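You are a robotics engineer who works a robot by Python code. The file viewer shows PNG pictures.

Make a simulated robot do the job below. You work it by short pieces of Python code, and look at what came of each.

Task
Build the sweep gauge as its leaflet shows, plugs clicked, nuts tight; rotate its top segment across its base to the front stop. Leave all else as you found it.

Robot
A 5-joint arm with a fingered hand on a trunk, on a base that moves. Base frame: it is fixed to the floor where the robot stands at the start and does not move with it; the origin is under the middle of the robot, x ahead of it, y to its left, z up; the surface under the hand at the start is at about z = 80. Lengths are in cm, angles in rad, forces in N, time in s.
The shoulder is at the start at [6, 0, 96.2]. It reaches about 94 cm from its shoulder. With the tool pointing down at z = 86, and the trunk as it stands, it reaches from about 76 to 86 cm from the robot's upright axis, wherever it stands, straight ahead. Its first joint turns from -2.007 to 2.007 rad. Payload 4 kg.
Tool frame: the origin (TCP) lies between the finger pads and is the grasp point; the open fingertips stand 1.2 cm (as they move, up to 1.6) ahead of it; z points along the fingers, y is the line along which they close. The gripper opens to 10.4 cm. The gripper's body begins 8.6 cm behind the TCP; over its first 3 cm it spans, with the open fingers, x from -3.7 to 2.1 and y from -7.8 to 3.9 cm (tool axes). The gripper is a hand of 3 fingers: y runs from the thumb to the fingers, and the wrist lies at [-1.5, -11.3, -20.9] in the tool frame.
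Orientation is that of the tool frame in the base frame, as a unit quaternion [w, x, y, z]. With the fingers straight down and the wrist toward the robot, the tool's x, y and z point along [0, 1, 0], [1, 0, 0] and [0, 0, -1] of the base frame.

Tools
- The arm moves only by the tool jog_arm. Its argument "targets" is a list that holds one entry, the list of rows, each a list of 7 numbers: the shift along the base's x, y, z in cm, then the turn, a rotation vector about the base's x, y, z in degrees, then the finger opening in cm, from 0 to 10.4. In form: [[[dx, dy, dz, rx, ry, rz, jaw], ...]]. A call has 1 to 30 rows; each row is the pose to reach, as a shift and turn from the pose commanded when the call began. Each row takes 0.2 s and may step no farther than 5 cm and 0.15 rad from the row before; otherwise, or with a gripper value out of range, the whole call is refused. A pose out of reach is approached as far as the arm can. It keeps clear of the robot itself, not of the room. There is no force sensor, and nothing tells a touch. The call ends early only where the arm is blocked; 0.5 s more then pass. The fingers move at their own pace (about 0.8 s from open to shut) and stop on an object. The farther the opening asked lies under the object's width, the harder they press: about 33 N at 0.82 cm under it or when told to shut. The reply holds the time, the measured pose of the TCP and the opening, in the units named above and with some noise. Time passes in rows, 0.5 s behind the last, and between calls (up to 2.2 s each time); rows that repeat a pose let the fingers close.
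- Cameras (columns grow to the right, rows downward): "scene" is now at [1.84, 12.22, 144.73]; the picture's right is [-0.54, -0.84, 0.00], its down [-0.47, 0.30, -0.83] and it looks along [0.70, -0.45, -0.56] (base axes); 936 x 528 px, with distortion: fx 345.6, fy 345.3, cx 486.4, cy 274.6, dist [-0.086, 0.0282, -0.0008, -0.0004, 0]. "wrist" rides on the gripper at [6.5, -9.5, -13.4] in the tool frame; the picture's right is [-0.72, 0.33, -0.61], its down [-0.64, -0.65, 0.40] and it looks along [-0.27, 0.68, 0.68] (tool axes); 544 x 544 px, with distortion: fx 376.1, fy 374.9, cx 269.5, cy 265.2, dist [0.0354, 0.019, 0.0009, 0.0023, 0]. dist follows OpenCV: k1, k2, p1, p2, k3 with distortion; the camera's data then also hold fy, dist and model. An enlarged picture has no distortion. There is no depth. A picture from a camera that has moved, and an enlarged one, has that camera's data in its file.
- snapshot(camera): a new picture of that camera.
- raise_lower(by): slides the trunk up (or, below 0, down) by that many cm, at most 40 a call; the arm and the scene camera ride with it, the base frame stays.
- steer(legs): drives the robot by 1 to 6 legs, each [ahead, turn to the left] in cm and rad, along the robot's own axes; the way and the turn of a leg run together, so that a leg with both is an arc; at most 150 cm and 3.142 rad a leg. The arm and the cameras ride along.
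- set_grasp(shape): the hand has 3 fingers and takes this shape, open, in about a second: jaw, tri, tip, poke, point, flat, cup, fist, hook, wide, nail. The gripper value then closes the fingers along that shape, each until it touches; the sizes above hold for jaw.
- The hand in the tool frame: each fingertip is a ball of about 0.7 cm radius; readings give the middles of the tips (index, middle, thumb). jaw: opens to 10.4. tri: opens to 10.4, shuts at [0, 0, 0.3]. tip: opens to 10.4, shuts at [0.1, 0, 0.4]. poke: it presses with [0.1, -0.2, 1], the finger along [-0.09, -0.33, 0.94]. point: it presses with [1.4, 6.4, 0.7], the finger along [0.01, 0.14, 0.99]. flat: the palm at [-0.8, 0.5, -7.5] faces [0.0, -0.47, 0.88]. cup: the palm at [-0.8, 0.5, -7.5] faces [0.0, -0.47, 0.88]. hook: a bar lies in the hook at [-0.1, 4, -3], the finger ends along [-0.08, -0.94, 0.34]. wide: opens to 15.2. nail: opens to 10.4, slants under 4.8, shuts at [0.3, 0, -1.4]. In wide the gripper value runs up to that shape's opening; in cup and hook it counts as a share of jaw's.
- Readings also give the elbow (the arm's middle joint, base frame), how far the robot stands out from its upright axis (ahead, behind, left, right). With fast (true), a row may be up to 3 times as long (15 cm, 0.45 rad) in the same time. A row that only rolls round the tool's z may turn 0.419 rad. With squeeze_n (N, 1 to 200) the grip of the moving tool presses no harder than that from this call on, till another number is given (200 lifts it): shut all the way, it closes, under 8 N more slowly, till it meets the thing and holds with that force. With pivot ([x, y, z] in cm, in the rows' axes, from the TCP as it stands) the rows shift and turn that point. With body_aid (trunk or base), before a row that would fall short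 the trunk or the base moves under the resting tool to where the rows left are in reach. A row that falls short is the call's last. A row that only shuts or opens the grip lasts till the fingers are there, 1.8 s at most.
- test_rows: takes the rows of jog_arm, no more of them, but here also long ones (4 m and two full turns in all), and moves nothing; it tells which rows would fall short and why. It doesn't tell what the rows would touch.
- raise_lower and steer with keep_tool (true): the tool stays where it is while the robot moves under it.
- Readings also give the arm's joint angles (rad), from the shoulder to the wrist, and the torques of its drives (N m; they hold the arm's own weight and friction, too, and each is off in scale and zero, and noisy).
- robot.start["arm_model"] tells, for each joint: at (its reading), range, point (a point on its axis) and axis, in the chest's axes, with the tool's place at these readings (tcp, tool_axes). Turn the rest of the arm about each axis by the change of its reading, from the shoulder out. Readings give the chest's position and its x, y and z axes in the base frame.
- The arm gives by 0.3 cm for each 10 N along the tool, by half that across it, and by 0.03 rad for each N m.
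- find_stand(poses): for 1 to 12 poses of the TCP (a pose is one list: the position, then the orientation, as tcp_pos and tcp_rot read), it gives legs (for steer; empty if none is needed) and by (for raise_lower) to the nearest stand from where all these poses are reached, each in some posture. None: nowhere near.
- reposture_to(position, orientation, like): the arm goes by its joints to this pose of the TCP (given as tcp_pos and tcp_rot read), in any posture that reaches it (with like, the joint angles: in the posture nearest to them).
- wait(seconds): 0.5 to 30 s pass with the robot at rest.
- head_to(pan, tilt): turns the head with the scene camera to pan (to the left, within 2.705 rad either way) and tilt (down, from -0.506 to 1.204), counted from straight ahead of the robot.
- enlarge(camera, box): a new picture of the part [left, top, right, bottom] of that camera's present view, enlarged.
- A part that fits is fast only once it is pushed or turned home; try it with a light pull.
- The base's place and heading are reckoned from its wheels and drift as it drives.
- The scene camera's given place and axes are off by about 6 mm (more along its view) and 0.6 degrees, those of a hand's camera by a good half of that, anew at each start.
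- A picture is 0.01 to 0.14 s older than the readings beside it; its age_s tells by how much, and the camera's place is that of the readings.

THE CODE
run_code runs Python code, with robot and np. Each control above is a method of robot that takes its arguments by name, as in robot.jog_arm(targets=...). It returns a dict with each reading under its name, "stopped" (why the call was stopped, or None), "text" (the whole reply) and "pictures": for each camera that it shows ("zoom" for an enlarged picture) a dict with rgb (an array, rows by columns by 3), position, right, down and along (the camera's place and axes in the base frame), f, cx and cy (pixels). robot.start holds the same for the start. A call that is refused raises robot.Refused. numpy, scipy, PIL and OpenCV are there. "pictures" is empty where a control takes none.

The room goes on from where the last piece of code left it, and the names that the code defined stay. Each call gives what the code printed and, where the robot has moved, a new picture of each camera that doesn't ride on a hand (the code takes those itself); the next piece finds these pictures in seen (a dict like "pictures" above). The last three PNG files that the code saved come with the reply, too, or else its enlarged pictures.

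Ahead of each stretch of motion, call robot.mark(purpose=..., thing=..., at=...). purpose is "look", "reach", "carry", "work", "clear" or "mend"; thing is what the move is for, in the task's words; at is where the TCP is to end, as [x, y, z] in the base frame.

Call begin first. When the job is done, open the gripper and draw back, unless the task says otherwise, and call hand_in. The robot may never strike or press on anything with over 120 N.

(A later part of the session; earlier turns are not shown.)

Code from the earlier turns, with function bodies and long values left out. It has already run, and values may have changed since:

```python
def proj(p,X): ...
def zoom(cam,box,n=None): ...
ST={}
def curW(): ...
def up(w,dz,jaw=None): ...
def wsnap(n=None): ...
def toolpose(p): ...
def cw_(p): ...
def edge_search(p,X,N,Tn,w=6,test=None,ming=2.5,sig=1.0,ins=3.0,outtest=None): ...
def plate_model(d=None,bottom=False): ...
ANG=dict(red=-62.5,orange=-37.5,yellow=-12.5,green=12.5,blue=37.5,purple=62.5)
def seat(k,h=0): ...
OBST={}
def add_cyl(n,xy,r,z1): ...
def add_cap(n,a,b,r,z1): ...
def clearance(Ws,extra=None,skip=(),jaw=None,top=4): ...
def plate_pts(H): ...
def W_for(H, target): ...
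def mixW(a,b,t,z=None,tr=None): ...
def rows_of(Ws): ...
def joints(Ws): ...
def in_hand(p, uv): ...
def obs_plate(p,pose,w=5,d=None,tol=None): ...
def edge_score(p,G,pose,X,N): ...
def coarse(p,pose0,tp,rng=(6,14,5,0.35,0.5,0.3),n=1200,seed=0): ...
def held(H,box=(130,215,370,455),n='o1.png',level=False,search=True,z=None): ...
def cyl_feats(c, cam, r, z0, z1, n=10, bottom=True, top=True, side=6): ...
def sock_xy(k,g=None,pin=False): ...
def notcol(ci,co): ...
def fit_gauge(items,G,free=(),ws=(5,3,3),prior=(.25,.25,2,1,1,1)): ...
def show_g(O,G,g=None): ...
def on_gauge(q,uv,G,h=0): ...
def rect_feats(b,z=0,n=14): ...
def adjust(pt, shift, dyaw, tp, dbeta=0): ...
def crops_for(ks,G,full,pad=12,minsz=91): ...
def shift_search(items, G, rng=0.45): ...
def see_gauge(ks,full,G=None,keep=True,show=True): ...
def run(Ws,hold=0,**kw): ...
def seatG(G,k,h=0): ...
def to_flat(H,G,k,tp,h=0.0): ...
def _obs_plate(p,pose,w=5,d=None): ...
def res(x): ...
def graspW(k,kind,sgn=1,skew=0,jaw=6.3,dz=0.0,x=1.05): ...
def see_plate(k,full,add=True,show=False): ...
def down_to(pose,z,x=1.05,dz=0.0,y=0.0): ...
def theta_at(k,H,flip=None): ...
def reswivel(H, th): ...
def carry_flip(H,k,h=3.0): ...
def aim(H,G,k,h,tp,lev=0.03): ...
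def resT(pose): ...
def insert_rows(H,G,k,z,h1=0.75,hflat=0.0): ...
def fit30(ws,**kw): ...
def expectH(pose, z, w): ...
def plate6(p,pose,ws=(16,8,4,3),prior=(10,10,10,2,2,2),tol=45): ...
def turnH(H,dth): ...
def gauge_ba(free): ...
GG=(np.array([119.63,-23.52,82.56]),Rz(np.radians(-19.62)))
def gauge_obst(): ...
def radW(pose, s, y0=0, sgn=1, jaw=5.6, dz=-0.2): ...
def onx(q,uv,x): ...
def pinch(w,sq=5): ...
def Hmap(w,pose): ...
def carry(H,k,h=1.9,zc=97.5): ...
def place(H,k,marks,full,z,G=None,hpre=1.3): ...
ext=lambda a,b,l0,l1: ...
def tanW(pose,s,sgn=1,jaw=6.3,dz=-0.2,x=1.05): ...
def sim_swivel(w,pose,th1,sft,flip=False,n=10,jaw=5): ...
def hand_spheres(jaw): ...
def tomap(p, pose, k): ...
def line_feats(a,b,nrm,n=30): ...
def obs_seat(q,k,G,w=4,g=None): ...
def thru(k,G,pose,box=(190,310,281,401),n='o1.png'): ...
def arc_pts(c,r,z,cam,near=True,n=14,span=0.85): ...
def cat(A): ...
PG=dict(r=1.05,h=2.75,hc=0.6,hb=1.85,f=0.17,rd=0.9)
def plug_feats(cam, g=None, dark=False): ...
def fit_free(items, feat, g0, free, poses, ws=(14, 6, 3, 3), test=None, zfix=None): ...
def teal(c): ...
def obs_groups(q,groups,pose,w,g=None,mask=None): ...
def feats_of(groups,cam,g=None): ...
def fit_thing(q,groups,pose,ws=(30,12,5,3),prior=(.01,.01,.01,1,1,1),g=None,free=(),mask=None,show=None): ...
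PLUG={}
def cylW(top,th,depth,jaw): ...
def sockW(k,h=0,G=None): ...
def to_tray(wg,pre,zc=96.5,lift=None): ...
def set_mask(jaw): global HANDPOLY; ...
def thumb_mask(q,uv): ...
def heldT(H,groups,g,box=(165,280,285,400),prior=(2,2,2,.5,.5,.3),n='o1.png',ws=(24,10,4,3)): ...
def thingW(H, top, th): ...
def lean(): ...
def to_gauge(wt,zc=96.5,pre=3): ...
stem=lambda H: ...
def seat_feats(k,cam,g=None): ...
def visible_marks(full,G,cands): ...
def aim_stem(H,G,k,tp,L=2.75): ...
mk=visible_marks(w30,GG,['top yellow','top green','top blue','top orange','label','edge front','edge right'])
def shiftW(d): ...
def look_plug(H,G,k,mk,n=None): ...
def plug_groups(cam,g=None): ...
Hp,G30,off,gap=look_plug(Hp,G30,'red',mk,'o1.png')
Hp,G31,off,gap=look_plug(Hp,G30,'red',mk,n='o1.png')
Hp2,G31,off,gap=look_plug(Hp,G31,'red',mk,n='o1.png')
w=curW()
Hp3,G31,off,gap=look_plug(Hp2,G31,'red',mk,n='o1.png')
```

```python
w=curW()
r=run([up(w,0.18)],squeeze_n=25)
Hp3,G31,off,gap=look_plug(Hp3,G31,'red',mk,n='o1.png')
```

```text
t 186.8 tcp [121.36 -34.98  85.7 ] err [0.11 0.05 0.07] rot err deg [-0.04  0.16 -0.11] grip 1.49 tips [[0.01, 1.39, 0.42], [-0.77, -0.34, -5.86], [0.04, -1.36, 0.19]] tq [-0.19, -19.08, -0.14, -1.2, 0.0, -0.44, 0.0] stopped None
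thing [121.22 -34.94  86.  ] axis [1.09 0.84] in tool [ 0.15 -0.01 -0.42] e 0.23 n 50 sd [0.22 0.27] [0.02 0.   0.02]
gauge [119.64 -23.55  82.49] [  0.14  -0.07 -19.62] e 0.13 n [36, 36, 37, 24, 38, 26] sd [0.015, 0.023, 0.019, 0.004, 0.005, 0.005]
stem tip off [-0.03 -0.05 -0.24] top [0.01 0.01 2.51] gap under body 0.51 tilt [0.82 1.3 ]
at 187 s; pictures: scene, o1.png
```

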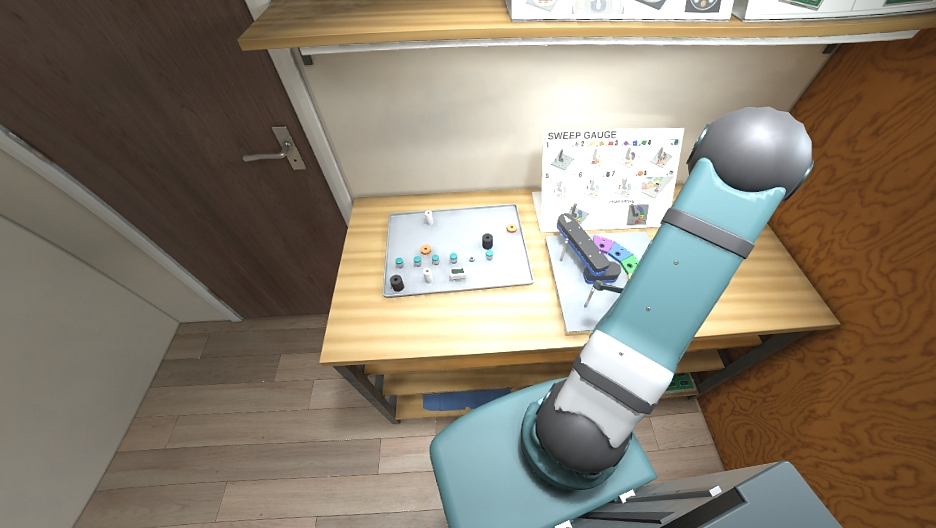

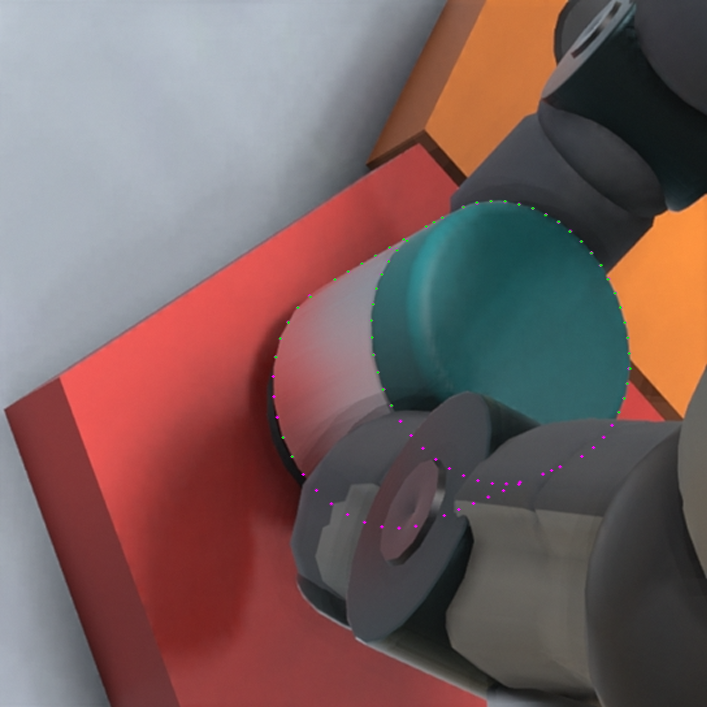

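```python
robot.mark(purpose='mend',thing='plug',at=[float(ST['p'][0]),float(ST['p'][1]),84.45])
w=curW()
r=run([up(w,0.4),up(w,0.7),up(w,0.55),up(w,0.1),up(w,-0.3)],squeeze_n=25)
Hp3,G31,off,gap=look_plug(Hp3,G31,'red',mk,n='o1.png')
```

```text
t 188.1 tcp [121.4  -34.99  85.34] err [0.15 0.04 0.01] rot err deg [-0.08  0.31 -0.11] grip 1.49 tips [[0.01, 1.39, 0.42], [-0.77, -0.34, -5.86], [-0.02, -1.45, 0.24]] tq [-0.48, -20.54, -0.15, -1.4, -0.04, -0.67, 0.05] stopped None
thing [121.17 -34.92  85.79] axis [1.57 1.67] in tool [ 0.16 -0.02 -0.45] e 0.26 n 44 sd [0.26 0.55] [0.04 0.   0.05]
gauge [119.52 -23.58  82.58] [ -0.02  -0.06 -19.6 ] e 0.11 n [35, 36, 35, 25, 36, 26] sd [0.015, 0.022, 0.021, 0.004, 0.005, 0.005]
stem tip off [ 0.   -0.02 -0.57] top [0.05 0.08 2.18] gap under body 0.18 tilt [0.98 2.08]
at 188 s; pictures: scene, o1.png
```

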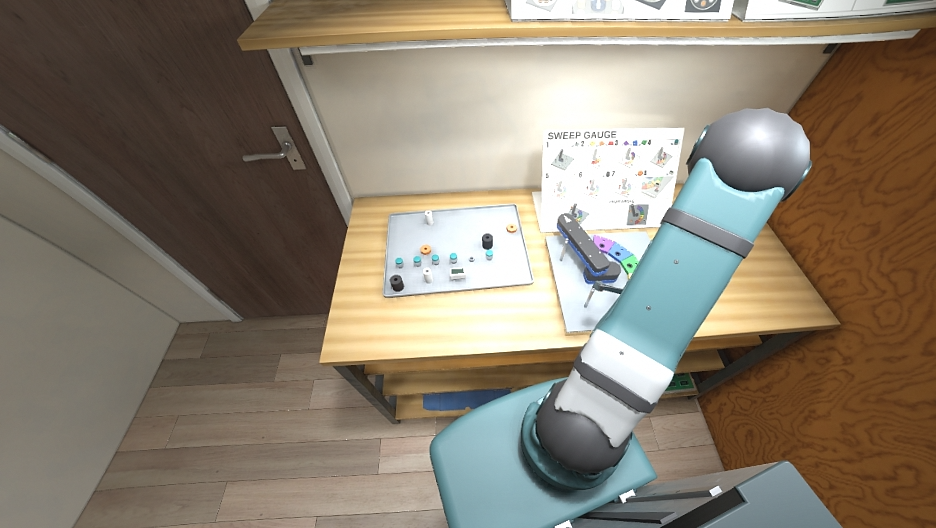

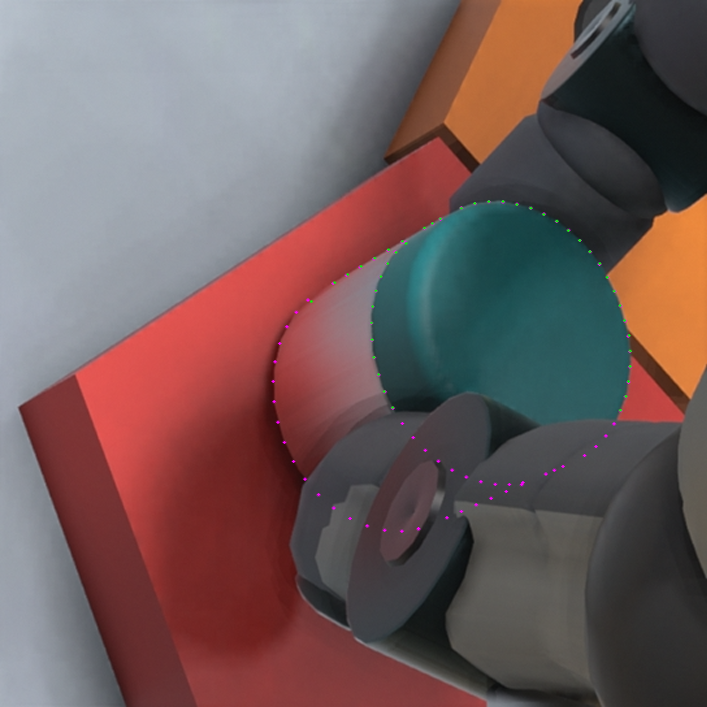

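```python
robot.mark(purpose='work',thing='plug',at=[float(ST['p'][0]),float(ST['p'][1]),84.45])
w=curW()
r=run([up(w,-0.3),up(w,-0.6),up(w,-0.88)],squeeze_n=25)
Hp3,G31,off,gap=look_plug(Hp3,G31,'red',mk,n='o1.png')
```

```text
t 189.0 tcp [121.43 -35.03  85.1 ] err [ 0.18 -0.    0.65] rot err deg [ 0.09 -0.31 -0.21] grip 1.5 tips [[-0.03, 1.35, 0.26], [-0.77, -0.34, -5.86], [-0.02, -1.45, 0.24]] tq [1.84, -11.31, -0.07, 0.29, -0.04, 0.65, -0.36] stopped None
thing [121.19 -35.    85.57] axis [0.6  1.02] in tool [ 0.19 -0.06 -0.53] e 0.26 n 45 sd [0.3  0.58] [0.04 0.   0.05]
gauge [119.6  -23.64  82.51] [ -0.07  -0.1  -19.66] e 0.11 n [36, 36, 35, 25, 35, 25] sd [0.015, 0.023, 0.021, 0.004, 0.005, 0.005]
stem tip off [-0.   -0.01 -0.73] top [0.01 0.05 2.02] gap under body 0.02 tilt [0.32 1.09]
at 189 s; pictures: scene, o1.png
```

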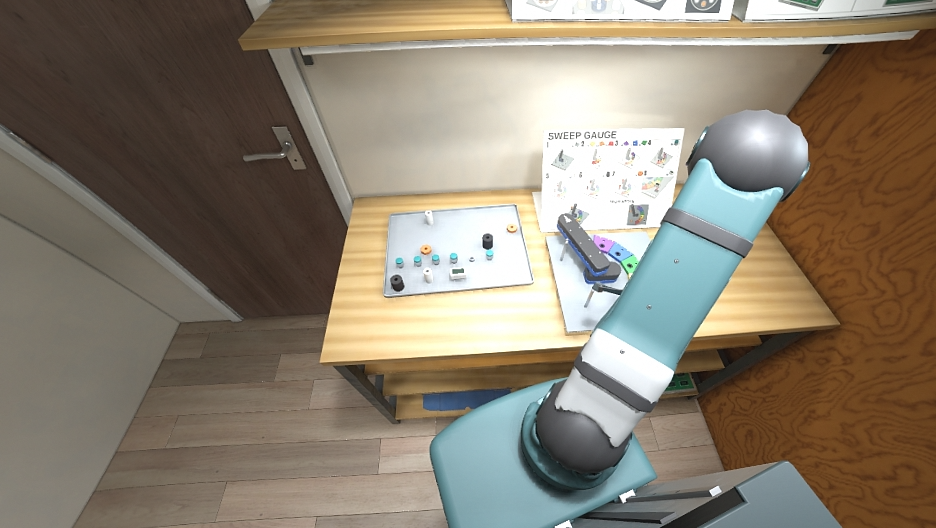

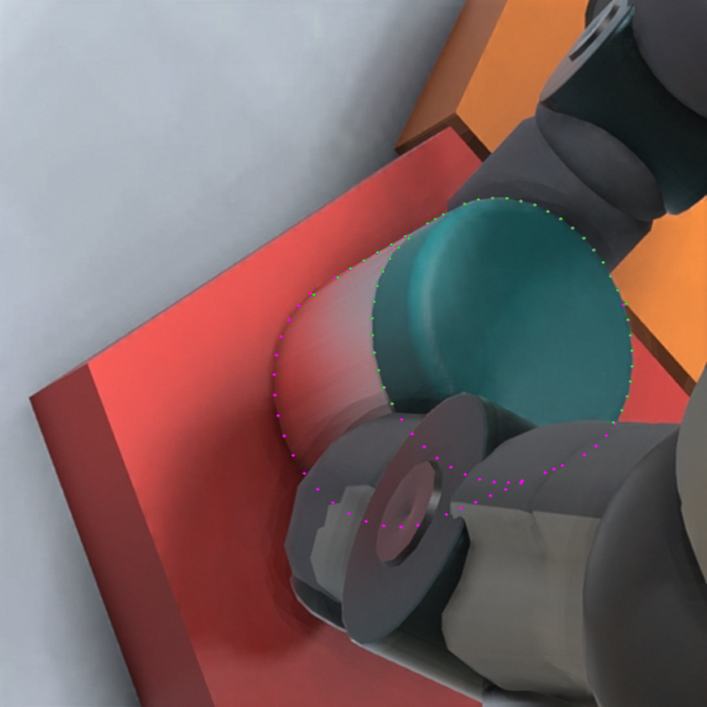

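```python
w=curW()
r=run([up(w,0.5),up(w,0.9)],squeeze_n=25)
Hp3,G31,off,gap=look_plug(Hp3,G31,'red',mk,n='o1.png')
```

```text
t 189.6 tcp [121.46 -34.98  85.27] err [ 0.21  0.05 -0.08] rot err deg [-0.14  0.21 -0.11] grip 1.49 tips [[-0.03, 1.35, 0.26], [-0.77, -0.34, -5.86], [-0.02, -1.45, 0.24]] tq [-0.67, -22.87, 0.02, -1.86, -0.01, -1.01, 0.14] stopped None
thing [121.19 -34.86  85.37] axis [0.59 0.71] in tool [ 0.18 -0.07 -0.41] e 0.23 n 44 sd [0.28 0.57] [0.03 0.   0.04]
gauge [119.63 -23.55  82.22] [  0.11  -0.11 -19.39] e 0.37 n [24, 22, 18, 25, 35, 26] sd [0.022, 0.034, 0.03, 0.006, 0.008, 0.01]
stem tip off [-0.1   0.02 -0.61] top [-0.08  0.07  2.14] gap under body 0.14 tilt [0.43 0.98]
at 190 s; pictures: scene, o1.png
```

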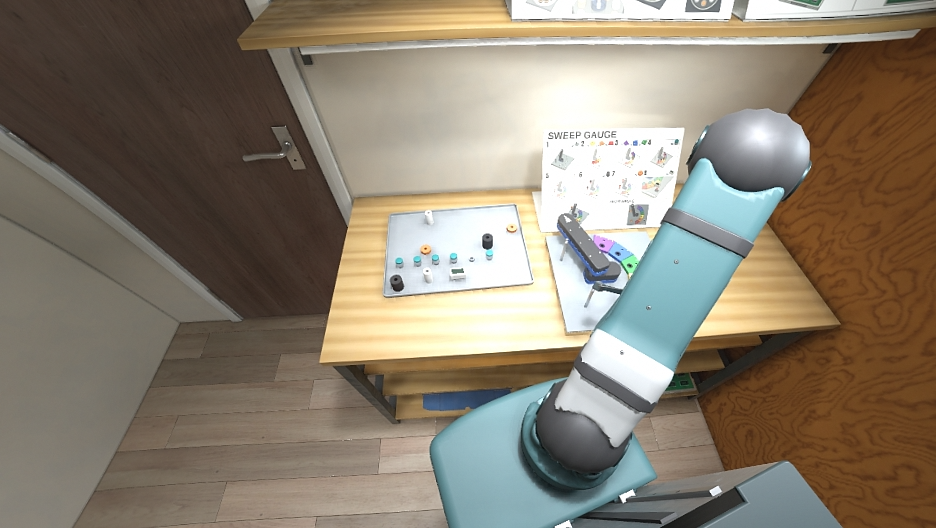

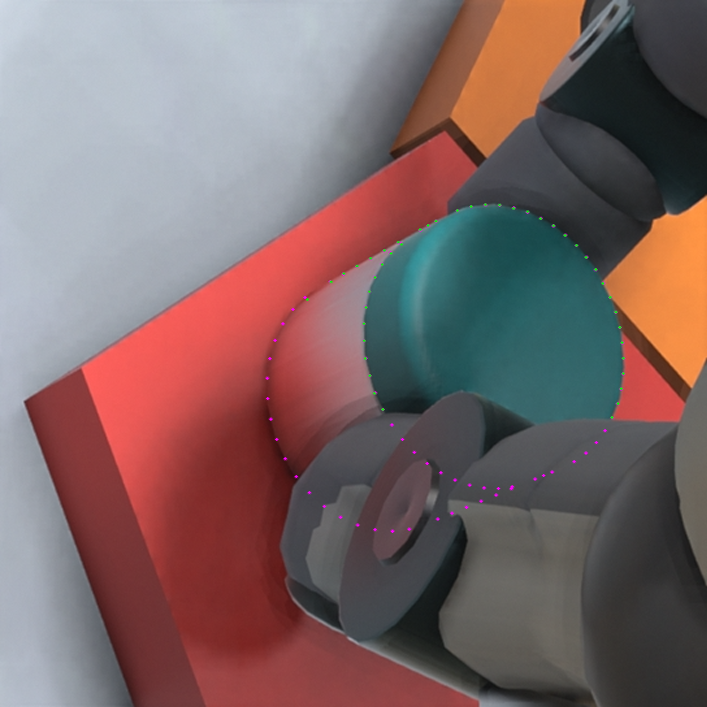

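```python
Hp3,G31,off,gap=look_plug(Hp3,G30,'red',mk,n='o1.png')
Hp3,G31,off,gap=look_plug(Hp3,G31,'red',mk,n='o1.png')
```

```text
thing [121.19 -34.86  85.37] axis [0.51 0.71] in tool [ 0.18 -0.07 -0.41] e 0.23 n 44 sd [0.28 0.57] [0.03 0.   0.04]
gauge [119.57 -23.49  82.34] [  0.05   0.08 -19.49] e 0.14 n [34, 36, 39, 25, 36, 26] sd [0.016, 0.022, 0.022, 0.004, 0.005, 0.005]
stem tip off [-0.   -0.01 -0.72] top [0.01 0.04 2.02] gap under body 0.02 tilt [0.17 0.89]
thing [121.19 -34.86  85.37] axis [0.5 0.7] in tool [ 0.18 -0.07 -0.41] e 0.23 n 44 sd [0.28 0.58] [0.03 0.   0.04]
gauge [119.57 -23.49  82.34] [  0.05   0.09 -19.49] e 0.13 n [35, 36, 37, 25, 35, 26] sd [0.016, 0.022, 0.022, 0.004, 0.005, 0.005]
stem tip off [-0.   -0.01 -0.73] top [0.01 0.04 2.02] gap under body 0.02 tilt [0.16 0.87]
at 190 s; pictures: o1.png
```

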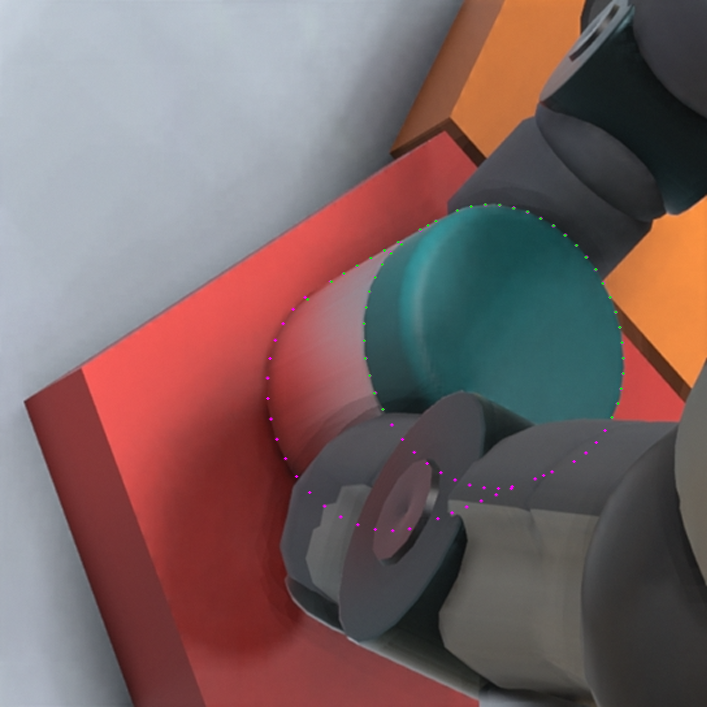

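```python
add_cyl('in red',sockW('red'),1.05,sockW('red',2.0)[2])
keepO=dict(OBST)
for k in ['orange','yellow','green','blue','purple']:
    for th in (0,-14,-28,14):
        w=thingW(Hp3,sockW(k,2.0),th); 
        print(k,th,end=' '); clearance([w],jaw=2.7,top=2)
    add_cyl('in '+k,sockW(k),1.05,sockW(k,2.0)[2])
OBST.clear(); OBST.update(keepO)
```

```text
orange 0 clear: [('in red', (0.4, 0, 1)), ('lower', (4.9, 0, 6))]
orange -14 clear: [('in red', (0.2, 0, 1)), ('lower', (5.4, 0, 0))]
orange -28 clear: [('in red', (0.2, 0, 1)), ('lower', (4.6, 0, 0))]
orange 14 clear: [('in red', (0.9, 0, 1)), ('lower', (3.3, 0, 7))]
yellow 0 clear: [('in orange', (0.4, 0, 1)), ('lower', (3.5, 0, 1))]
yellow -14 clear: [('in orange', (0.7, 0, 1)), ('lower', (2.8, 0, 1))]
yellow -28 clear: [('in orange', (1.1, 0, 1)), ('lower', (2.2, 0, 1))]
yellow 14 clear: [('in orange', (0.3, 0, 1)), ('studF', (4.1, 0, 15))]
green 0 clear: [('in yellow', (1.1, 0, 1)), ('lower', (1.5, 0, 1))]
green -14 clear: [('lower', (0.9, 0, 1)), ('in yellow', (1.7, 0, 1))]
green -28 clear: [('lower', (0.5, 0, 1)), ('in yellow', (2.2, 0, 1))]
green 14 clear: [('in yellow', (0.6, 0, 1)), ('lower', (2.2, 0, 1))]
blue 0 clear: [('lower', (1.8, 0, 1)), ('in green', (2.1, 0, 1))]
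blue -14 clear: [('lower', (1.9, 0, 1)), ('in green', (2.8, 0, 1))]
blue -28 clear: [('lower', (1.9, 0, 2)), ('in green', (2.4, 0, 9))]
blue 14 clear: [('in green', (1.4, 0, 0)), ('lower', (2.0, 0, 1))]
purple 0 clear: [('top', (1.8, 0, 4)), ('in blue', (2.9, 0, 0))]
purple -14 clear: [('top', (1.5, 0, 4)), ('in blue', (3.3, 0, 9))]
purple -28 clear: [('top', (0.8, 0, 4)), ('in blue', (2.5, 0, 9))]
purple 14 clear: [('top', (1.4, 0, 4)), ('in blue', (2.0, 0, 0))]
at 190 s; pictures: none, as the robot has not moved
```

```python
for i,ths in ((4,(0,8,14)),(3,(0,-10,-14)),(2,(0,-8,8)),(6,(-28,-20)),(1,(0,-8,8))):
    for th in ths:
        wg=cylW(PLUG[i],th,0.7,2.9); print(i,th,end=' '); clearance([up(wg,d) for d in (3,2,1,0)],skip=('plug%d'%i,),top=3)
print(PLUG)
```

```text
4 0 clear: [('display', (0.7, 3, 1)), ('plug3', (3.4, 3, 5)), ('nut2', (5.2, 3, 6))]
4 8 clear: [('display', (0.8, 3, 1)), ('plug3', (2.7, 3, 6)), ('nut2', (4.6, 3, 7))]
4 14 clear: [('display', (0.8, 3, 1)), ('plug3', (2.2, 3, 6)), ('nut2', (4.0, 3, 7))]
3 0 clear: [('nut2', (1.0, 3, 5)), ('spacer2', (2.2, 3, 1)), ('display', (2.3, 3, 1))]
3 -10 clear: [('nut2', (1.3, 3, 5)), ('spacer2', (1.8, 3, 1)), ('display', (2.5, 3, 1))]
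3 -14 clear: [('nut2', (1.5, 3, 5)), ('spacer2', (1.7, 3, 1)), ('display', (2.6, 3, 1))]
2 0 clear: [('spacer2', (1.1, 3, 1)), ('nut2', (1.6, 3, 5)), ('plug3', (2.7, 2, 0))]
2 -8 clear: [('spacer2', (1.1, 3, 1)), ('nut2', (1.2, 3, 5)), ('plug3', (3.1, 3, 1))]
2 8 clear: [('spacer2', (1.1, 3, 1)), ('nut2', (2.0, 3, 5)), ('plug1', (2.2, 3, 6))]
6 -28 clear: [('roller1', (0.8, 3, 6)), ('display', (5.5, 3, 1)), ('rimF', (6.3, 3, 1))]
6 -20 clear: [('roller1', (0.3, 3, 6)), ('display', (5.7, 3, 1)), ('rimF', (6.4, 3, 1))]
1 0 clear: [('roller2', (2.2, 3, 1)), ('plug2', (2.6, 3, 0)), ('rimL', (2.7, 3, 5))]
1 -8 clear: [('roller2', (1.9, 3, 1)), ('plug2', (2.9, 3, 1)), ('rimL', (3.1, 3, 5))]
1 8 clear: [('plug2', (2.1, 3, 0)), ('rimL', (2.4, 3, 5)), ('roller2', (2.5, 3, 1))]
{1: array([71.97,  3.34, 83.27]), 2: array([76.91,  1.79, 83.27]), 3: array([81.85,  0.23, 83.27]), 4: array([86.79, -1.32, 83.27]), 5: array([91.73, -2.88, 83.27]), 6: array([96.66, -4.43, 83.27])}
at 190 s; pictures: none, as the robot has not moved
```

```python
def release(jaw=2.8,dz=-0.12):
    w=curW(); w[2]+=dz; a=w.copy(); a[5]=jaw; return a
def go_plug(i,th,k_prev,pre=2.0):
    wg=cylW(PLUG[i],th,0.7,2.9)
    a=release()
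    robot.mark(purpose='clear',thing='plug',at=[float(x) for x in a[:3]])
    run([a])
    robot.mark(purpose='reach',thing='plug',at=[float(x) for x in wg[:3]])
    pl=to_tray(wg,pre); clearance(pl[1:],skip=('plug%d'%i,'in '+k_prev)); print(len(pl))
    return wg,pl
wg,pl=go_plug(4,8,'red')
r=run(pl)
def see_plug(i,n='o1.png'):
    full=wsnap(); q=cw_(full); uv=proj(q,np.array([PLUG[i]-[0,0,1]]))[0]
    z=zoom('wrist',(uv[0]-55,uv[1]-55,uv[0]+55,uv[1]+55)); 
    P_,_=fit_thing(cw_(z),plug_groups,(PLUG[i].copy(),np.eye(3)),g=PG,ws=(24,10,4,3),prior=(.3,.3,.01,.5,.5,.12),show=n,mask=thumb_mask)
    tp=toolpose(z); print('plug',P_[0],'vs',P_[0]-PLUG[i],'tool err',tp[0]-ST['p'],'rel',P_[0]-PLUG[i]-(tp[0]-ST['p']),fit_thing.info[:2]); return P_,z
P4,z4=see_plug(4)
```

```text
t 190.3 tcp [121.47 -34.96  85.29] err [0.22 0.07 0.06] rot err deg [-0.04  0.16 -0.11] grip 2.13 tips [[0.02, 1.71, 0.36], [-0.77, -0.34, -5.86], [0.02, -1.85, 0.26]] tq [0.09, -18.88, -0.07, -1.42, -0.06, -0.54, -0.02] stopped None
clear: [('display', (1.7, 15, 0)), ('studF', (2.7, 2, 0)), ('plug3', (3.2, 15, 5)), ('top', (4.7, 2, 5))]
17
t 194.2 tcp [87.01 -1.1  85.03] err [ 0.16  0.08 -0.06] rot err deg [-0.26 -0.08  0.02] grip 3.12 tips [[-0.03, 2.22, 0.38], [-0.93, -0.38, -4.68], [-0.01, -2.36, 0.23]] tq [-0.65, -26.52, -0.14, -2.79, -0.08, -0.67, 0.03] stopped None
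plug [86.71 -1.3  83.19] vs [-0.08  0.02 -0.08] tool err [ 0.01  0.05 -0.11] rel [-0.09 -0.03  0.02] (np.float64(0.20483711120520356), 61)
at 194 s; pictures: scene, o1.png
```

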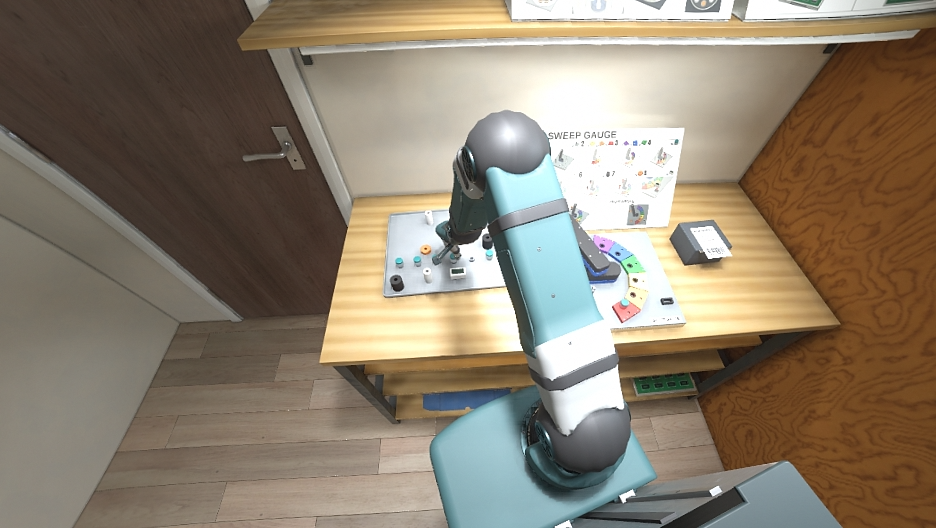

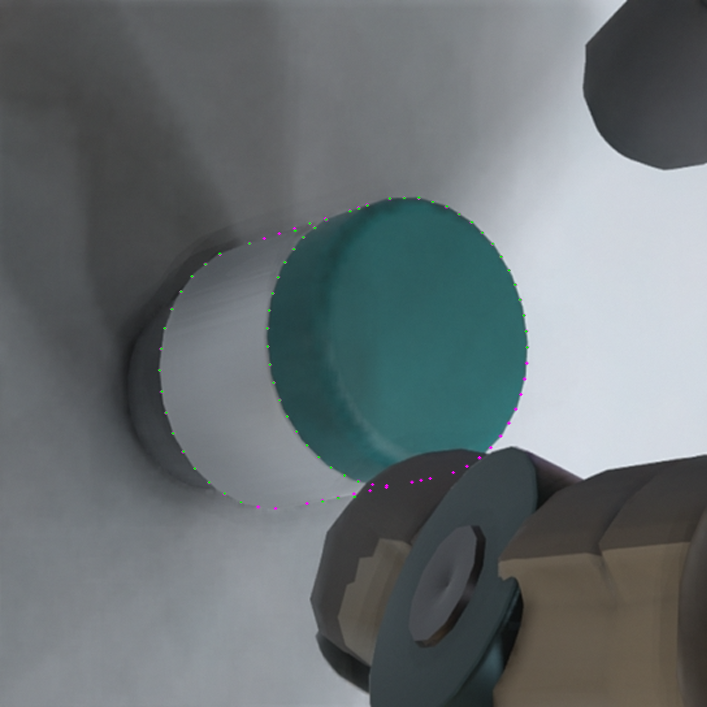

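```python
def pick_plug(i,wg,P_,z,gain=0.6):
    d=P_[0]-PLUG[i]-(toolpose(z)[0]-ST['p']); w=wg.copy(); w[:2]+=gain*d[:2]
    He=expectH(P_,z,w); pinch(w,sq=12); H,P2,z2=heldT(He,plug_groups,PG,n='o1.png'); OBST.pop('plug%d'%i,None); return H
Hp=pick_plug(4,wg,P4,z4)
```

```text
t 196.6 tcp [86.9  -1.3  83.03] err [ 0.1  -0.1  -0.06] rot err deg [-0.14 -0.07 -0.02] grip 1.97 tips [[0.06, 1.39, 0.37], [-0.85, -0.31, -5.36], [-0.02, -1.57, 0.21]] tq [-0.45, -26.51, -0.02, -2.83, -0.04, -0.71, 0.01] stopped None
thing [86.66 -1.38 83.3 ] axis [ 0.31 -1.51] in tool [-0.01 -0.14 -0.23] e 0.17 n 48 sd [0.32 0.19] [0.01 0.02 0.02]
at 197 s; pictures: scene, o1.png
```

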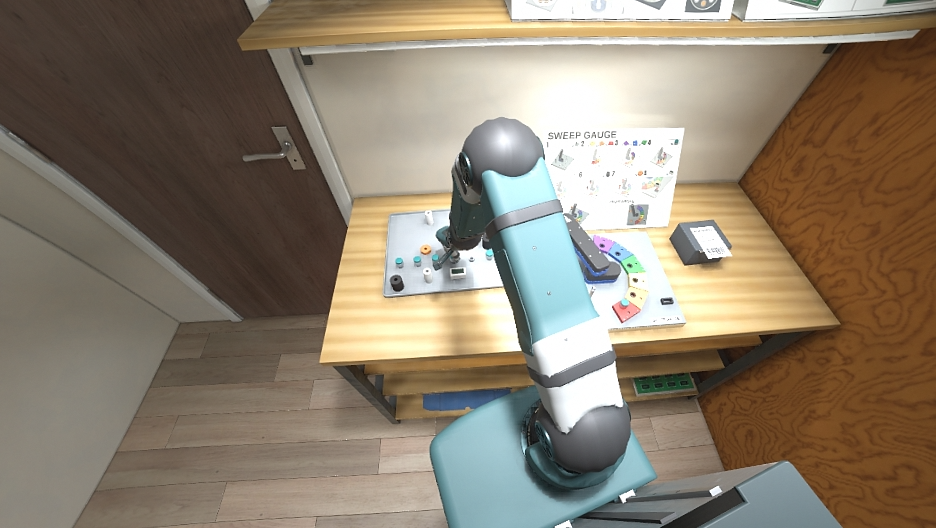

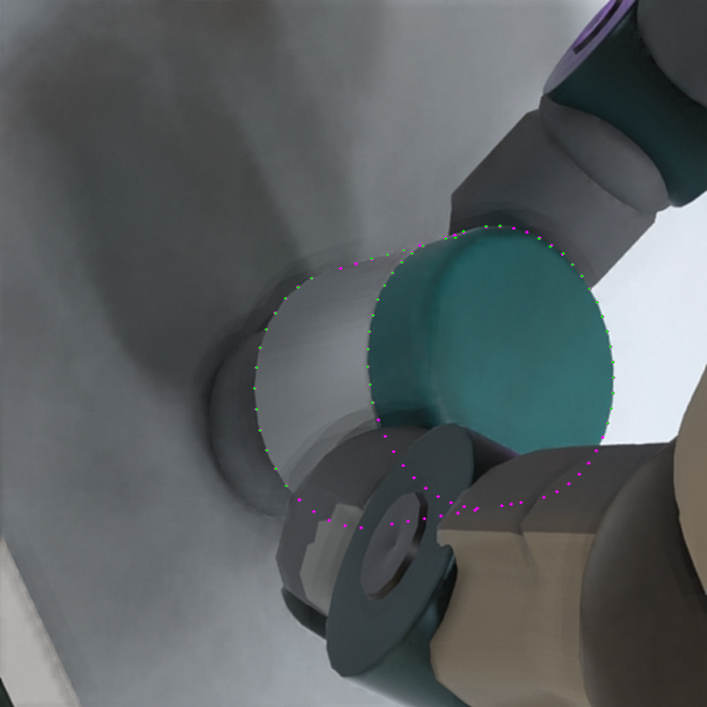

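```python
def carry_plug(H,k,th,h=3.25):
    wt=thingW(H,sockW(k,h),th); robot.mark(purpose='carry',thing='plug',at=[float(x) for x in wt[:3]-[0,0,h-2]])
    pl=to_gauge(wt); clearance(pl[2:],extra=stem(H),jaw=1.9); print(len(pl)); run(pl)
    full=wsnap('w.png'); mk=visible_marks(full,GG,['top '+c for c in ANG]+['label','edge front','edge right','edge rear']); print(mk); return mk
mk=carry_plug(Hp,'orange',8)
mk=[m for m in mk if m not in('top red','top orange')]
Hp,G31,off,gap=look_plug(Hp,GG,'orange',mk,n='o1.png')
```

```text
clear: [('in red', (1.7, 16, 0)), ('top', (3.5, 9, 17)), ('lower', (4.2, 16, 6)), ('studF', (5.5, 8, 0))]
19
t 200.8 tcp [126.17 -33.16  86.52] err [ 0.17 -0.04 -0.06] rot err deg [-0.1   0.12 -0.08] grip 1.97 tips [[0.06, 1.39, 0.37], [-0.82, -0.3, -5.79], [-0.02, -1.57, 0.21]] tq [-0.57, -20.62, -0.12, -2.23, -0.07, -0.7, 0.02] stopped None
['top red', 'top orange', 'top yellow', 'top green', 'top blue', 'top purple', 'label', 'edge right', 'edge rear']
thing [126.03 -33.09  86.72] axis [-1.27 -1.17] in tool [-0.02 -0.11 -0.25] e 0.18 n 54 sd [0.22 0.22] [0.02 0.   0.02]
gauge [119.66 -23.4   82.5 ] [  0.09  -0.11 -19.55] e 0.16 n [38, 37, 37, 29, 56, 18, 0] sd [0.011, 0.023, 0.012, 0.002, 0.003, 0.004]
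stem tip off [0.16 0.08 0.45] top [0.12 0.01 3.2 ] gap under body 1.20 tilt [-0.69 -1.43]
at 201 s; pictures: scene, w.png, o1.png
```

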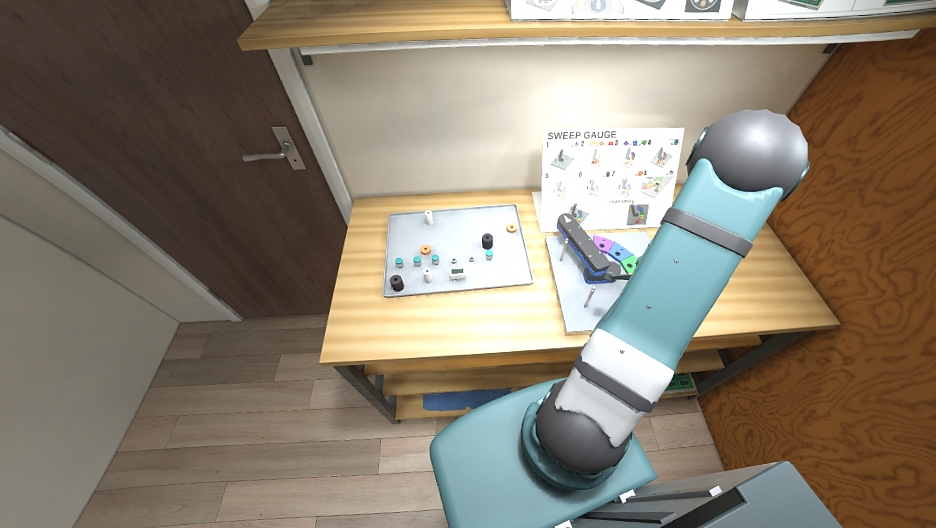

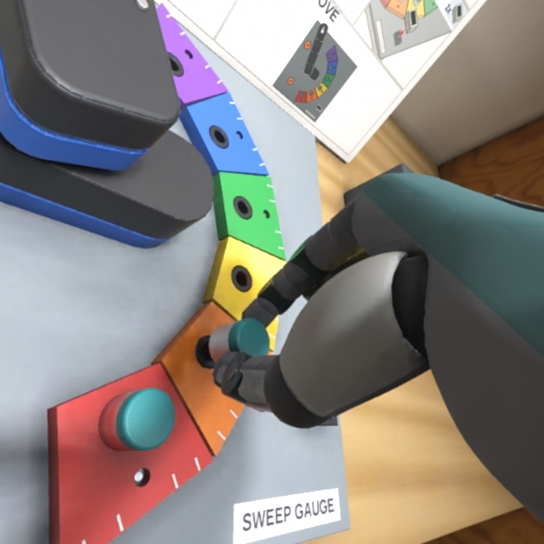

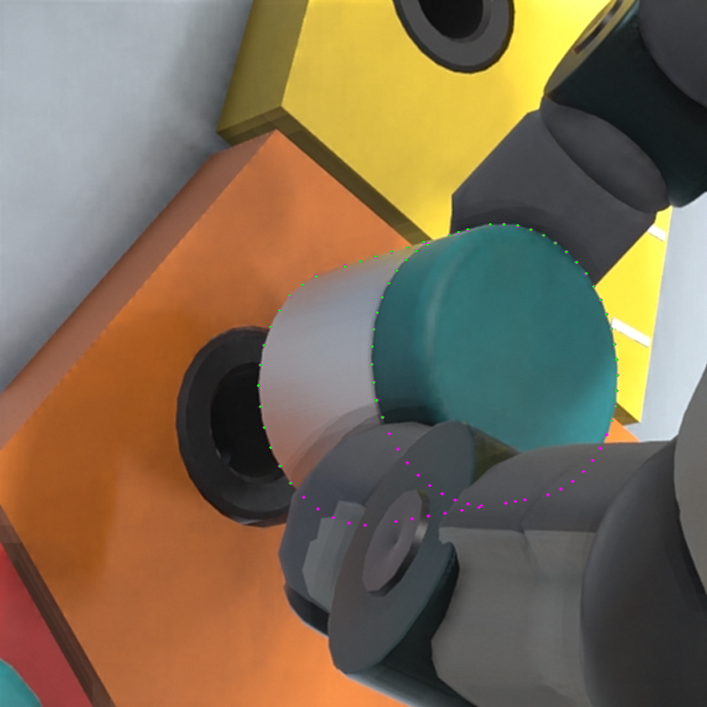

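```python
mk=[m for m in mk if m!='edge rear']
def nudge(off,gap,to,gain=0.7):
    w=curW(); a=w.copy(); a[:2]-=gain*off[:2]; b=a.copy(); b[2]-=gap-to; a[2]-=(gap-to)*0.4
    return run([a,b])
nudge(off,gap,0.9,0.7)
Hp,G31,off,gap=look_plug(Hp,GG,'orange',mk,n='o1.png')
```

```text
t 201.7 tcp [125.91 -33.2   86.31] err [ 0.03 -0.07  0.03] rot err deg [-0.1   0.12 -0.04] grip 1.96 tips [[0.06, 1.39, 0.37], [-0.72, -0.24, -5.83], [-0.02, -1.57, 0.21]] tq [-0.35, -20.5, -0.32, -2.25, -0.03, -0.71, 0.05] stopped None
thing [125.84 -33.22  86.45] axis [-1.21 -1.18] in tool [-0.01 -0.11 -0.25] e 0.21 n 51 sd [0.23 0.24] [0.02 0.   0.02]
gauge [119.58 -23.59  82.5 ] [  0.03  -0.07 -19.58] e 0.14 n [38, 36, 37, 19, 56, 17] sd [0.012, 0.023, 0.012, 0.002, 0.003, 0.005]
stem tip off [0.03 0.1  0.18] top [-0.    0.03  2.93] gap under body 0.93 tilt [-0.67 -1.49]
at 202 s; pictures: scene, o1.png
```

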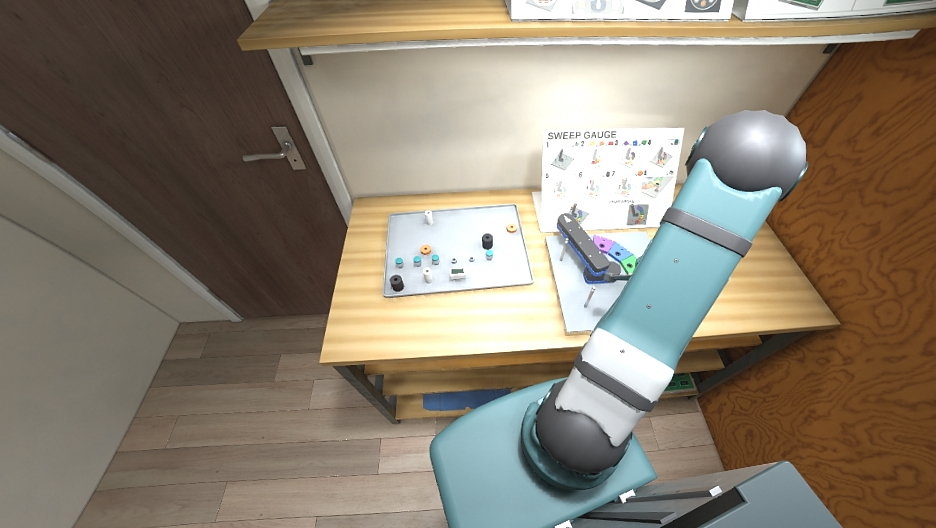

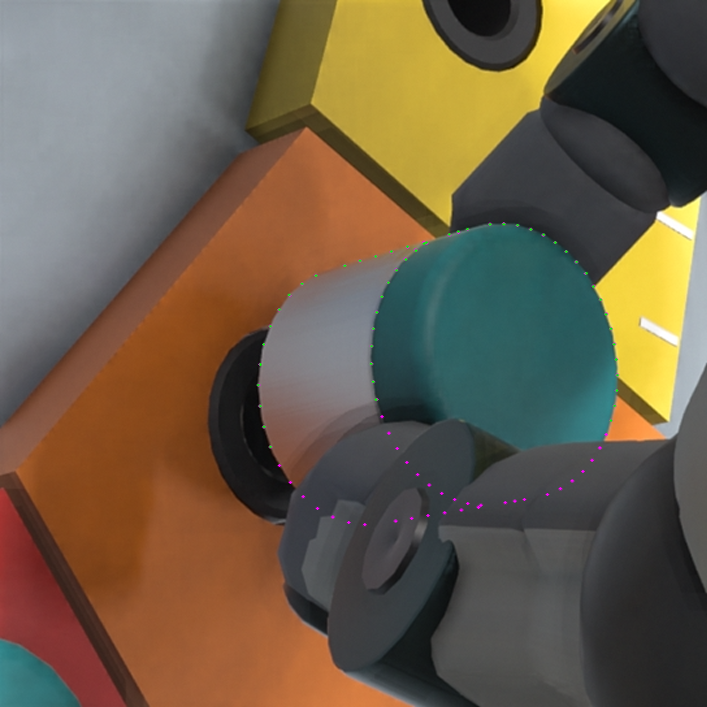

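```python
nudge(off,gap,0.35,0.8)
Hp,G31,off,gap=look_plug(Hp,GG,'orange',mk,n='o1.png')
```

```text
t 202.5 tcp [125.99 -33.16  85.64] err [ 0.17  0.04 -0.07] rot err deg [-0.1   0.12  0.  ] grip 1.91 tips [[0.06, 1.39, 0.37], [-0.84, -0.21, -5.86], [0.07, -1.6, 0.26]] tq [-0.54, -21.77, -0.23, -2.01, -0.03, -0.65, 0.0] stopped None
thing [125.88 -33.25  85.81] axis [-1.46 -1.64] in tool [-0.01 -0.1  -0.23] e 0.18 n 46 sd [0.23 0.28] [0.02 0.   0.02]
gauge [119.67 -23.54  82.51] [ -0.    -0.01 -19.66] e 0.14 n [38, 36, 36, 6, 55, 16] sd [0.013, 0.024, 0.015, 0.003, 0.004, 0.005]
stem tip off [ 0.02  0.06 -0.47] top [-0.01 -0.04  2.28] gap under body 0.28 tilt [-0.81 -2.03]
at 202 s; pictures: scene, o1.png
```

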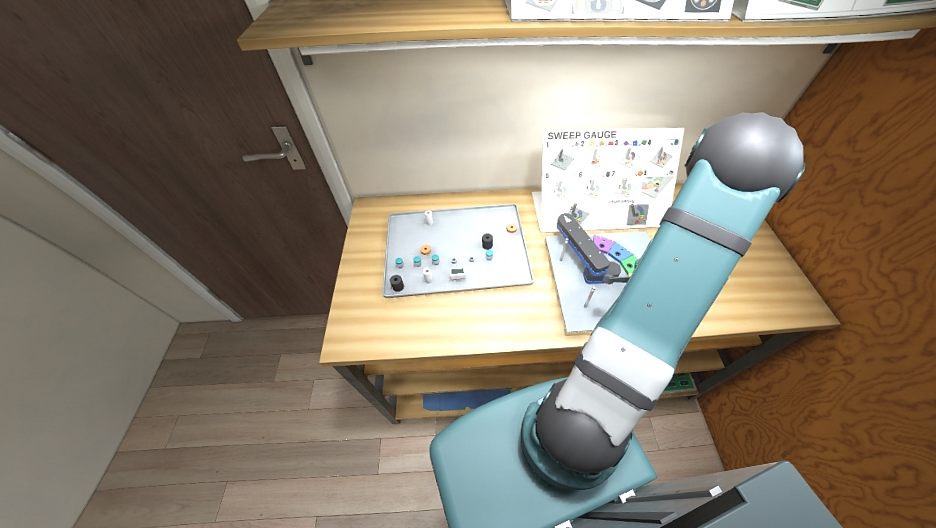

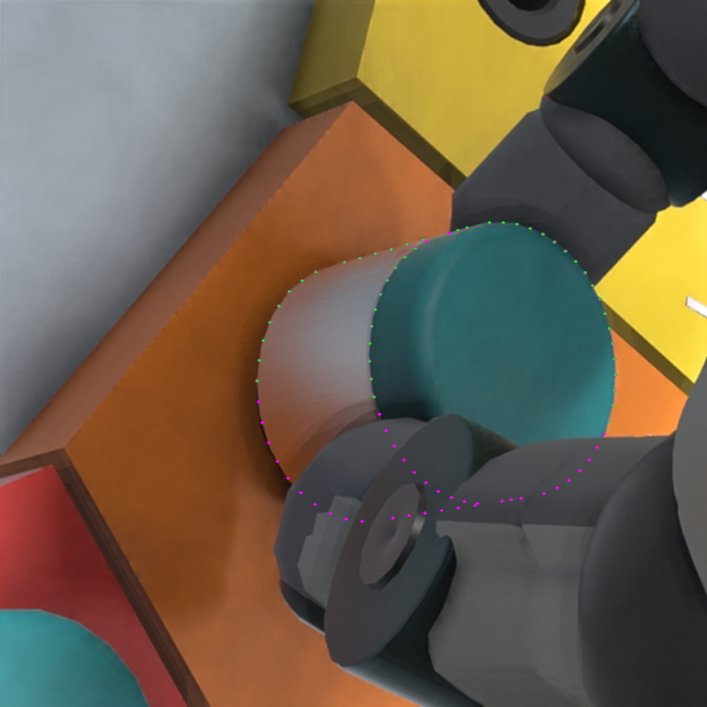

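```python
def press_pull(gap,over=0.62,pull=0.14,thing='plug',sq=25):
    w=curW(); robot.mark(purpose='work',thing=thing,at=[float(x) for x in w[:3]-[0,0,gap]])
    d=gap+over; run([up(w,-d*0.3),up(w,-d*0.68),up(w,-d)],squeeze_n=sq)
    return run([up(w,-gap-over*0.35),up(w,-gap+pull)],squeeze_n=sq)
r=press_pull(gap)
Hp,G31,off,gap=look_plug(Hp,GG,'orange',mk,n='o1.png')
```

```text
t 203.4 tcp [125.88 -33.12  85.18] err [0.06 0.08 0.37] rot err deg [-0.03 -0.05 -0.24] grip 1.75 tips [[0.01, 1.21, 0.3], [-0.85, -0.13, -5.81], [0.1, -1.52, 0.13]] tq [0.09, -14.95, -0.12, -0.92, -0.01, -0.09, -0.05] stopped None
t 204.1 tcp [125.83 -33.19  85.42] err [ 0.01  0.01 -0.15] rot err deg [-0.16  0.26 -0.16] grip 1.7 tips [[0.05, 1.39, 0.34], [-0.85, -0.13, -5.81], [0.1, -1.52, 0.13]] tq [0.17, -22.77, -0.18, -2.59, -0.04, -0.99, -0.03] stopped None
thing [125.91 -33.1   85.54] axis [-0.24  0.3 ] in tool [ 0.01 -0.04 -0.17] e 0.26 n 45 sd [0.26 0.27] [0.02 0.   0.02]
gauge [119.63 -23.45  82.52] [ -0.08  -0.03 -19.56] e 0.11 n [37, 36, 37, 1, 55, 16] sd [0.013, 0.023, 0.014, 0.003, 0.004, 0.005]
stem tip off [ 0.03  0.01 -0.76] top [0.02 0.01 1.99] gap under body -0.01 tilt [-0.29  0.12]
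at 204 s; pictures: scene, o1.png
```

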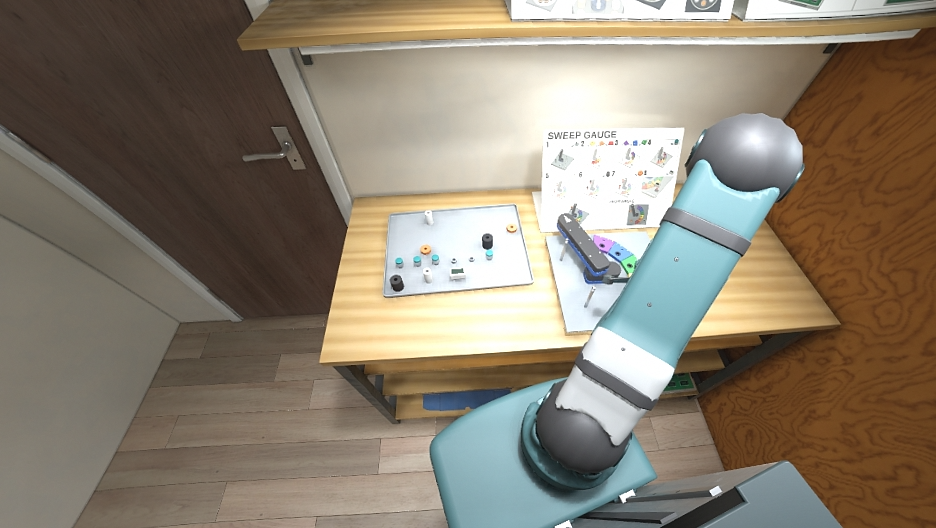

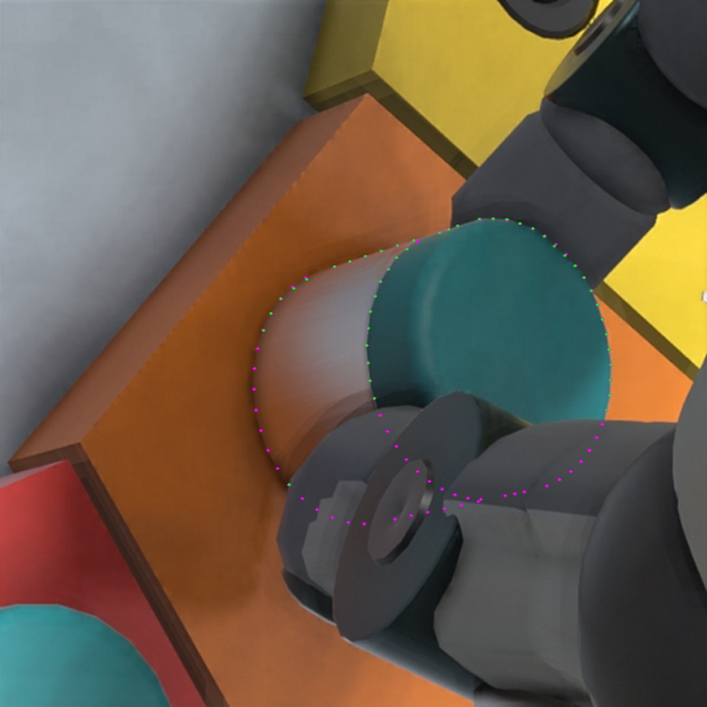

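```python
add_cyl('in orange',sockW('orange'),1.05,sockW('orange',2.0)[2])
wg,pl=go_plug(3,-10,'orange')
r=run(pl)
P3,z3=see_plug(3)
```

```text
t 204.8 tcp [125.86 -33.17  85.45] err [0.04 0.03 0.  ] rot err deg [-0.09 -0.15 -0.13] grip 2.24 tips [[0.04, 1.68, 0.38], [-0.85, -0.13, -5.81], [0.05, -1.8, 0.2]] tq [-0.23, -21.06, -0.05, -2.15, -0.02, -0.69, 0.01] stopped None
clear: [('spacer2', (2.5, 17, 1)), ('nut2', (2.5, 17, 5)), ('display', (3.6, 17, 0)), ('plug2', (4.0, 17, 5))]
19
t 209.1 tcp [82.19  0.08 85.09] err [ 0.08 -0.23  0.05] rot err deg [ 0.11 -0.18 -0.04] grip 2.78 tips [[0.01, 2.09, 0.37], [-0.89, -0.36, -4.73], [0.03, -2.19, 0.28]] tq [0.04, -26.1, -0.03, -2.66, 0.0, -0.7, -0.03] stopped None
plug [81.84  0.4  83.17] vs [-0.01  0.16 -0.1 ] tool err [ 0.08  0.1  -0.12] rel [-0.09  0.06  0.03] (np.float64(0.1828018590035687), 51)
at 209 s; pictures: scene, o1.png
```

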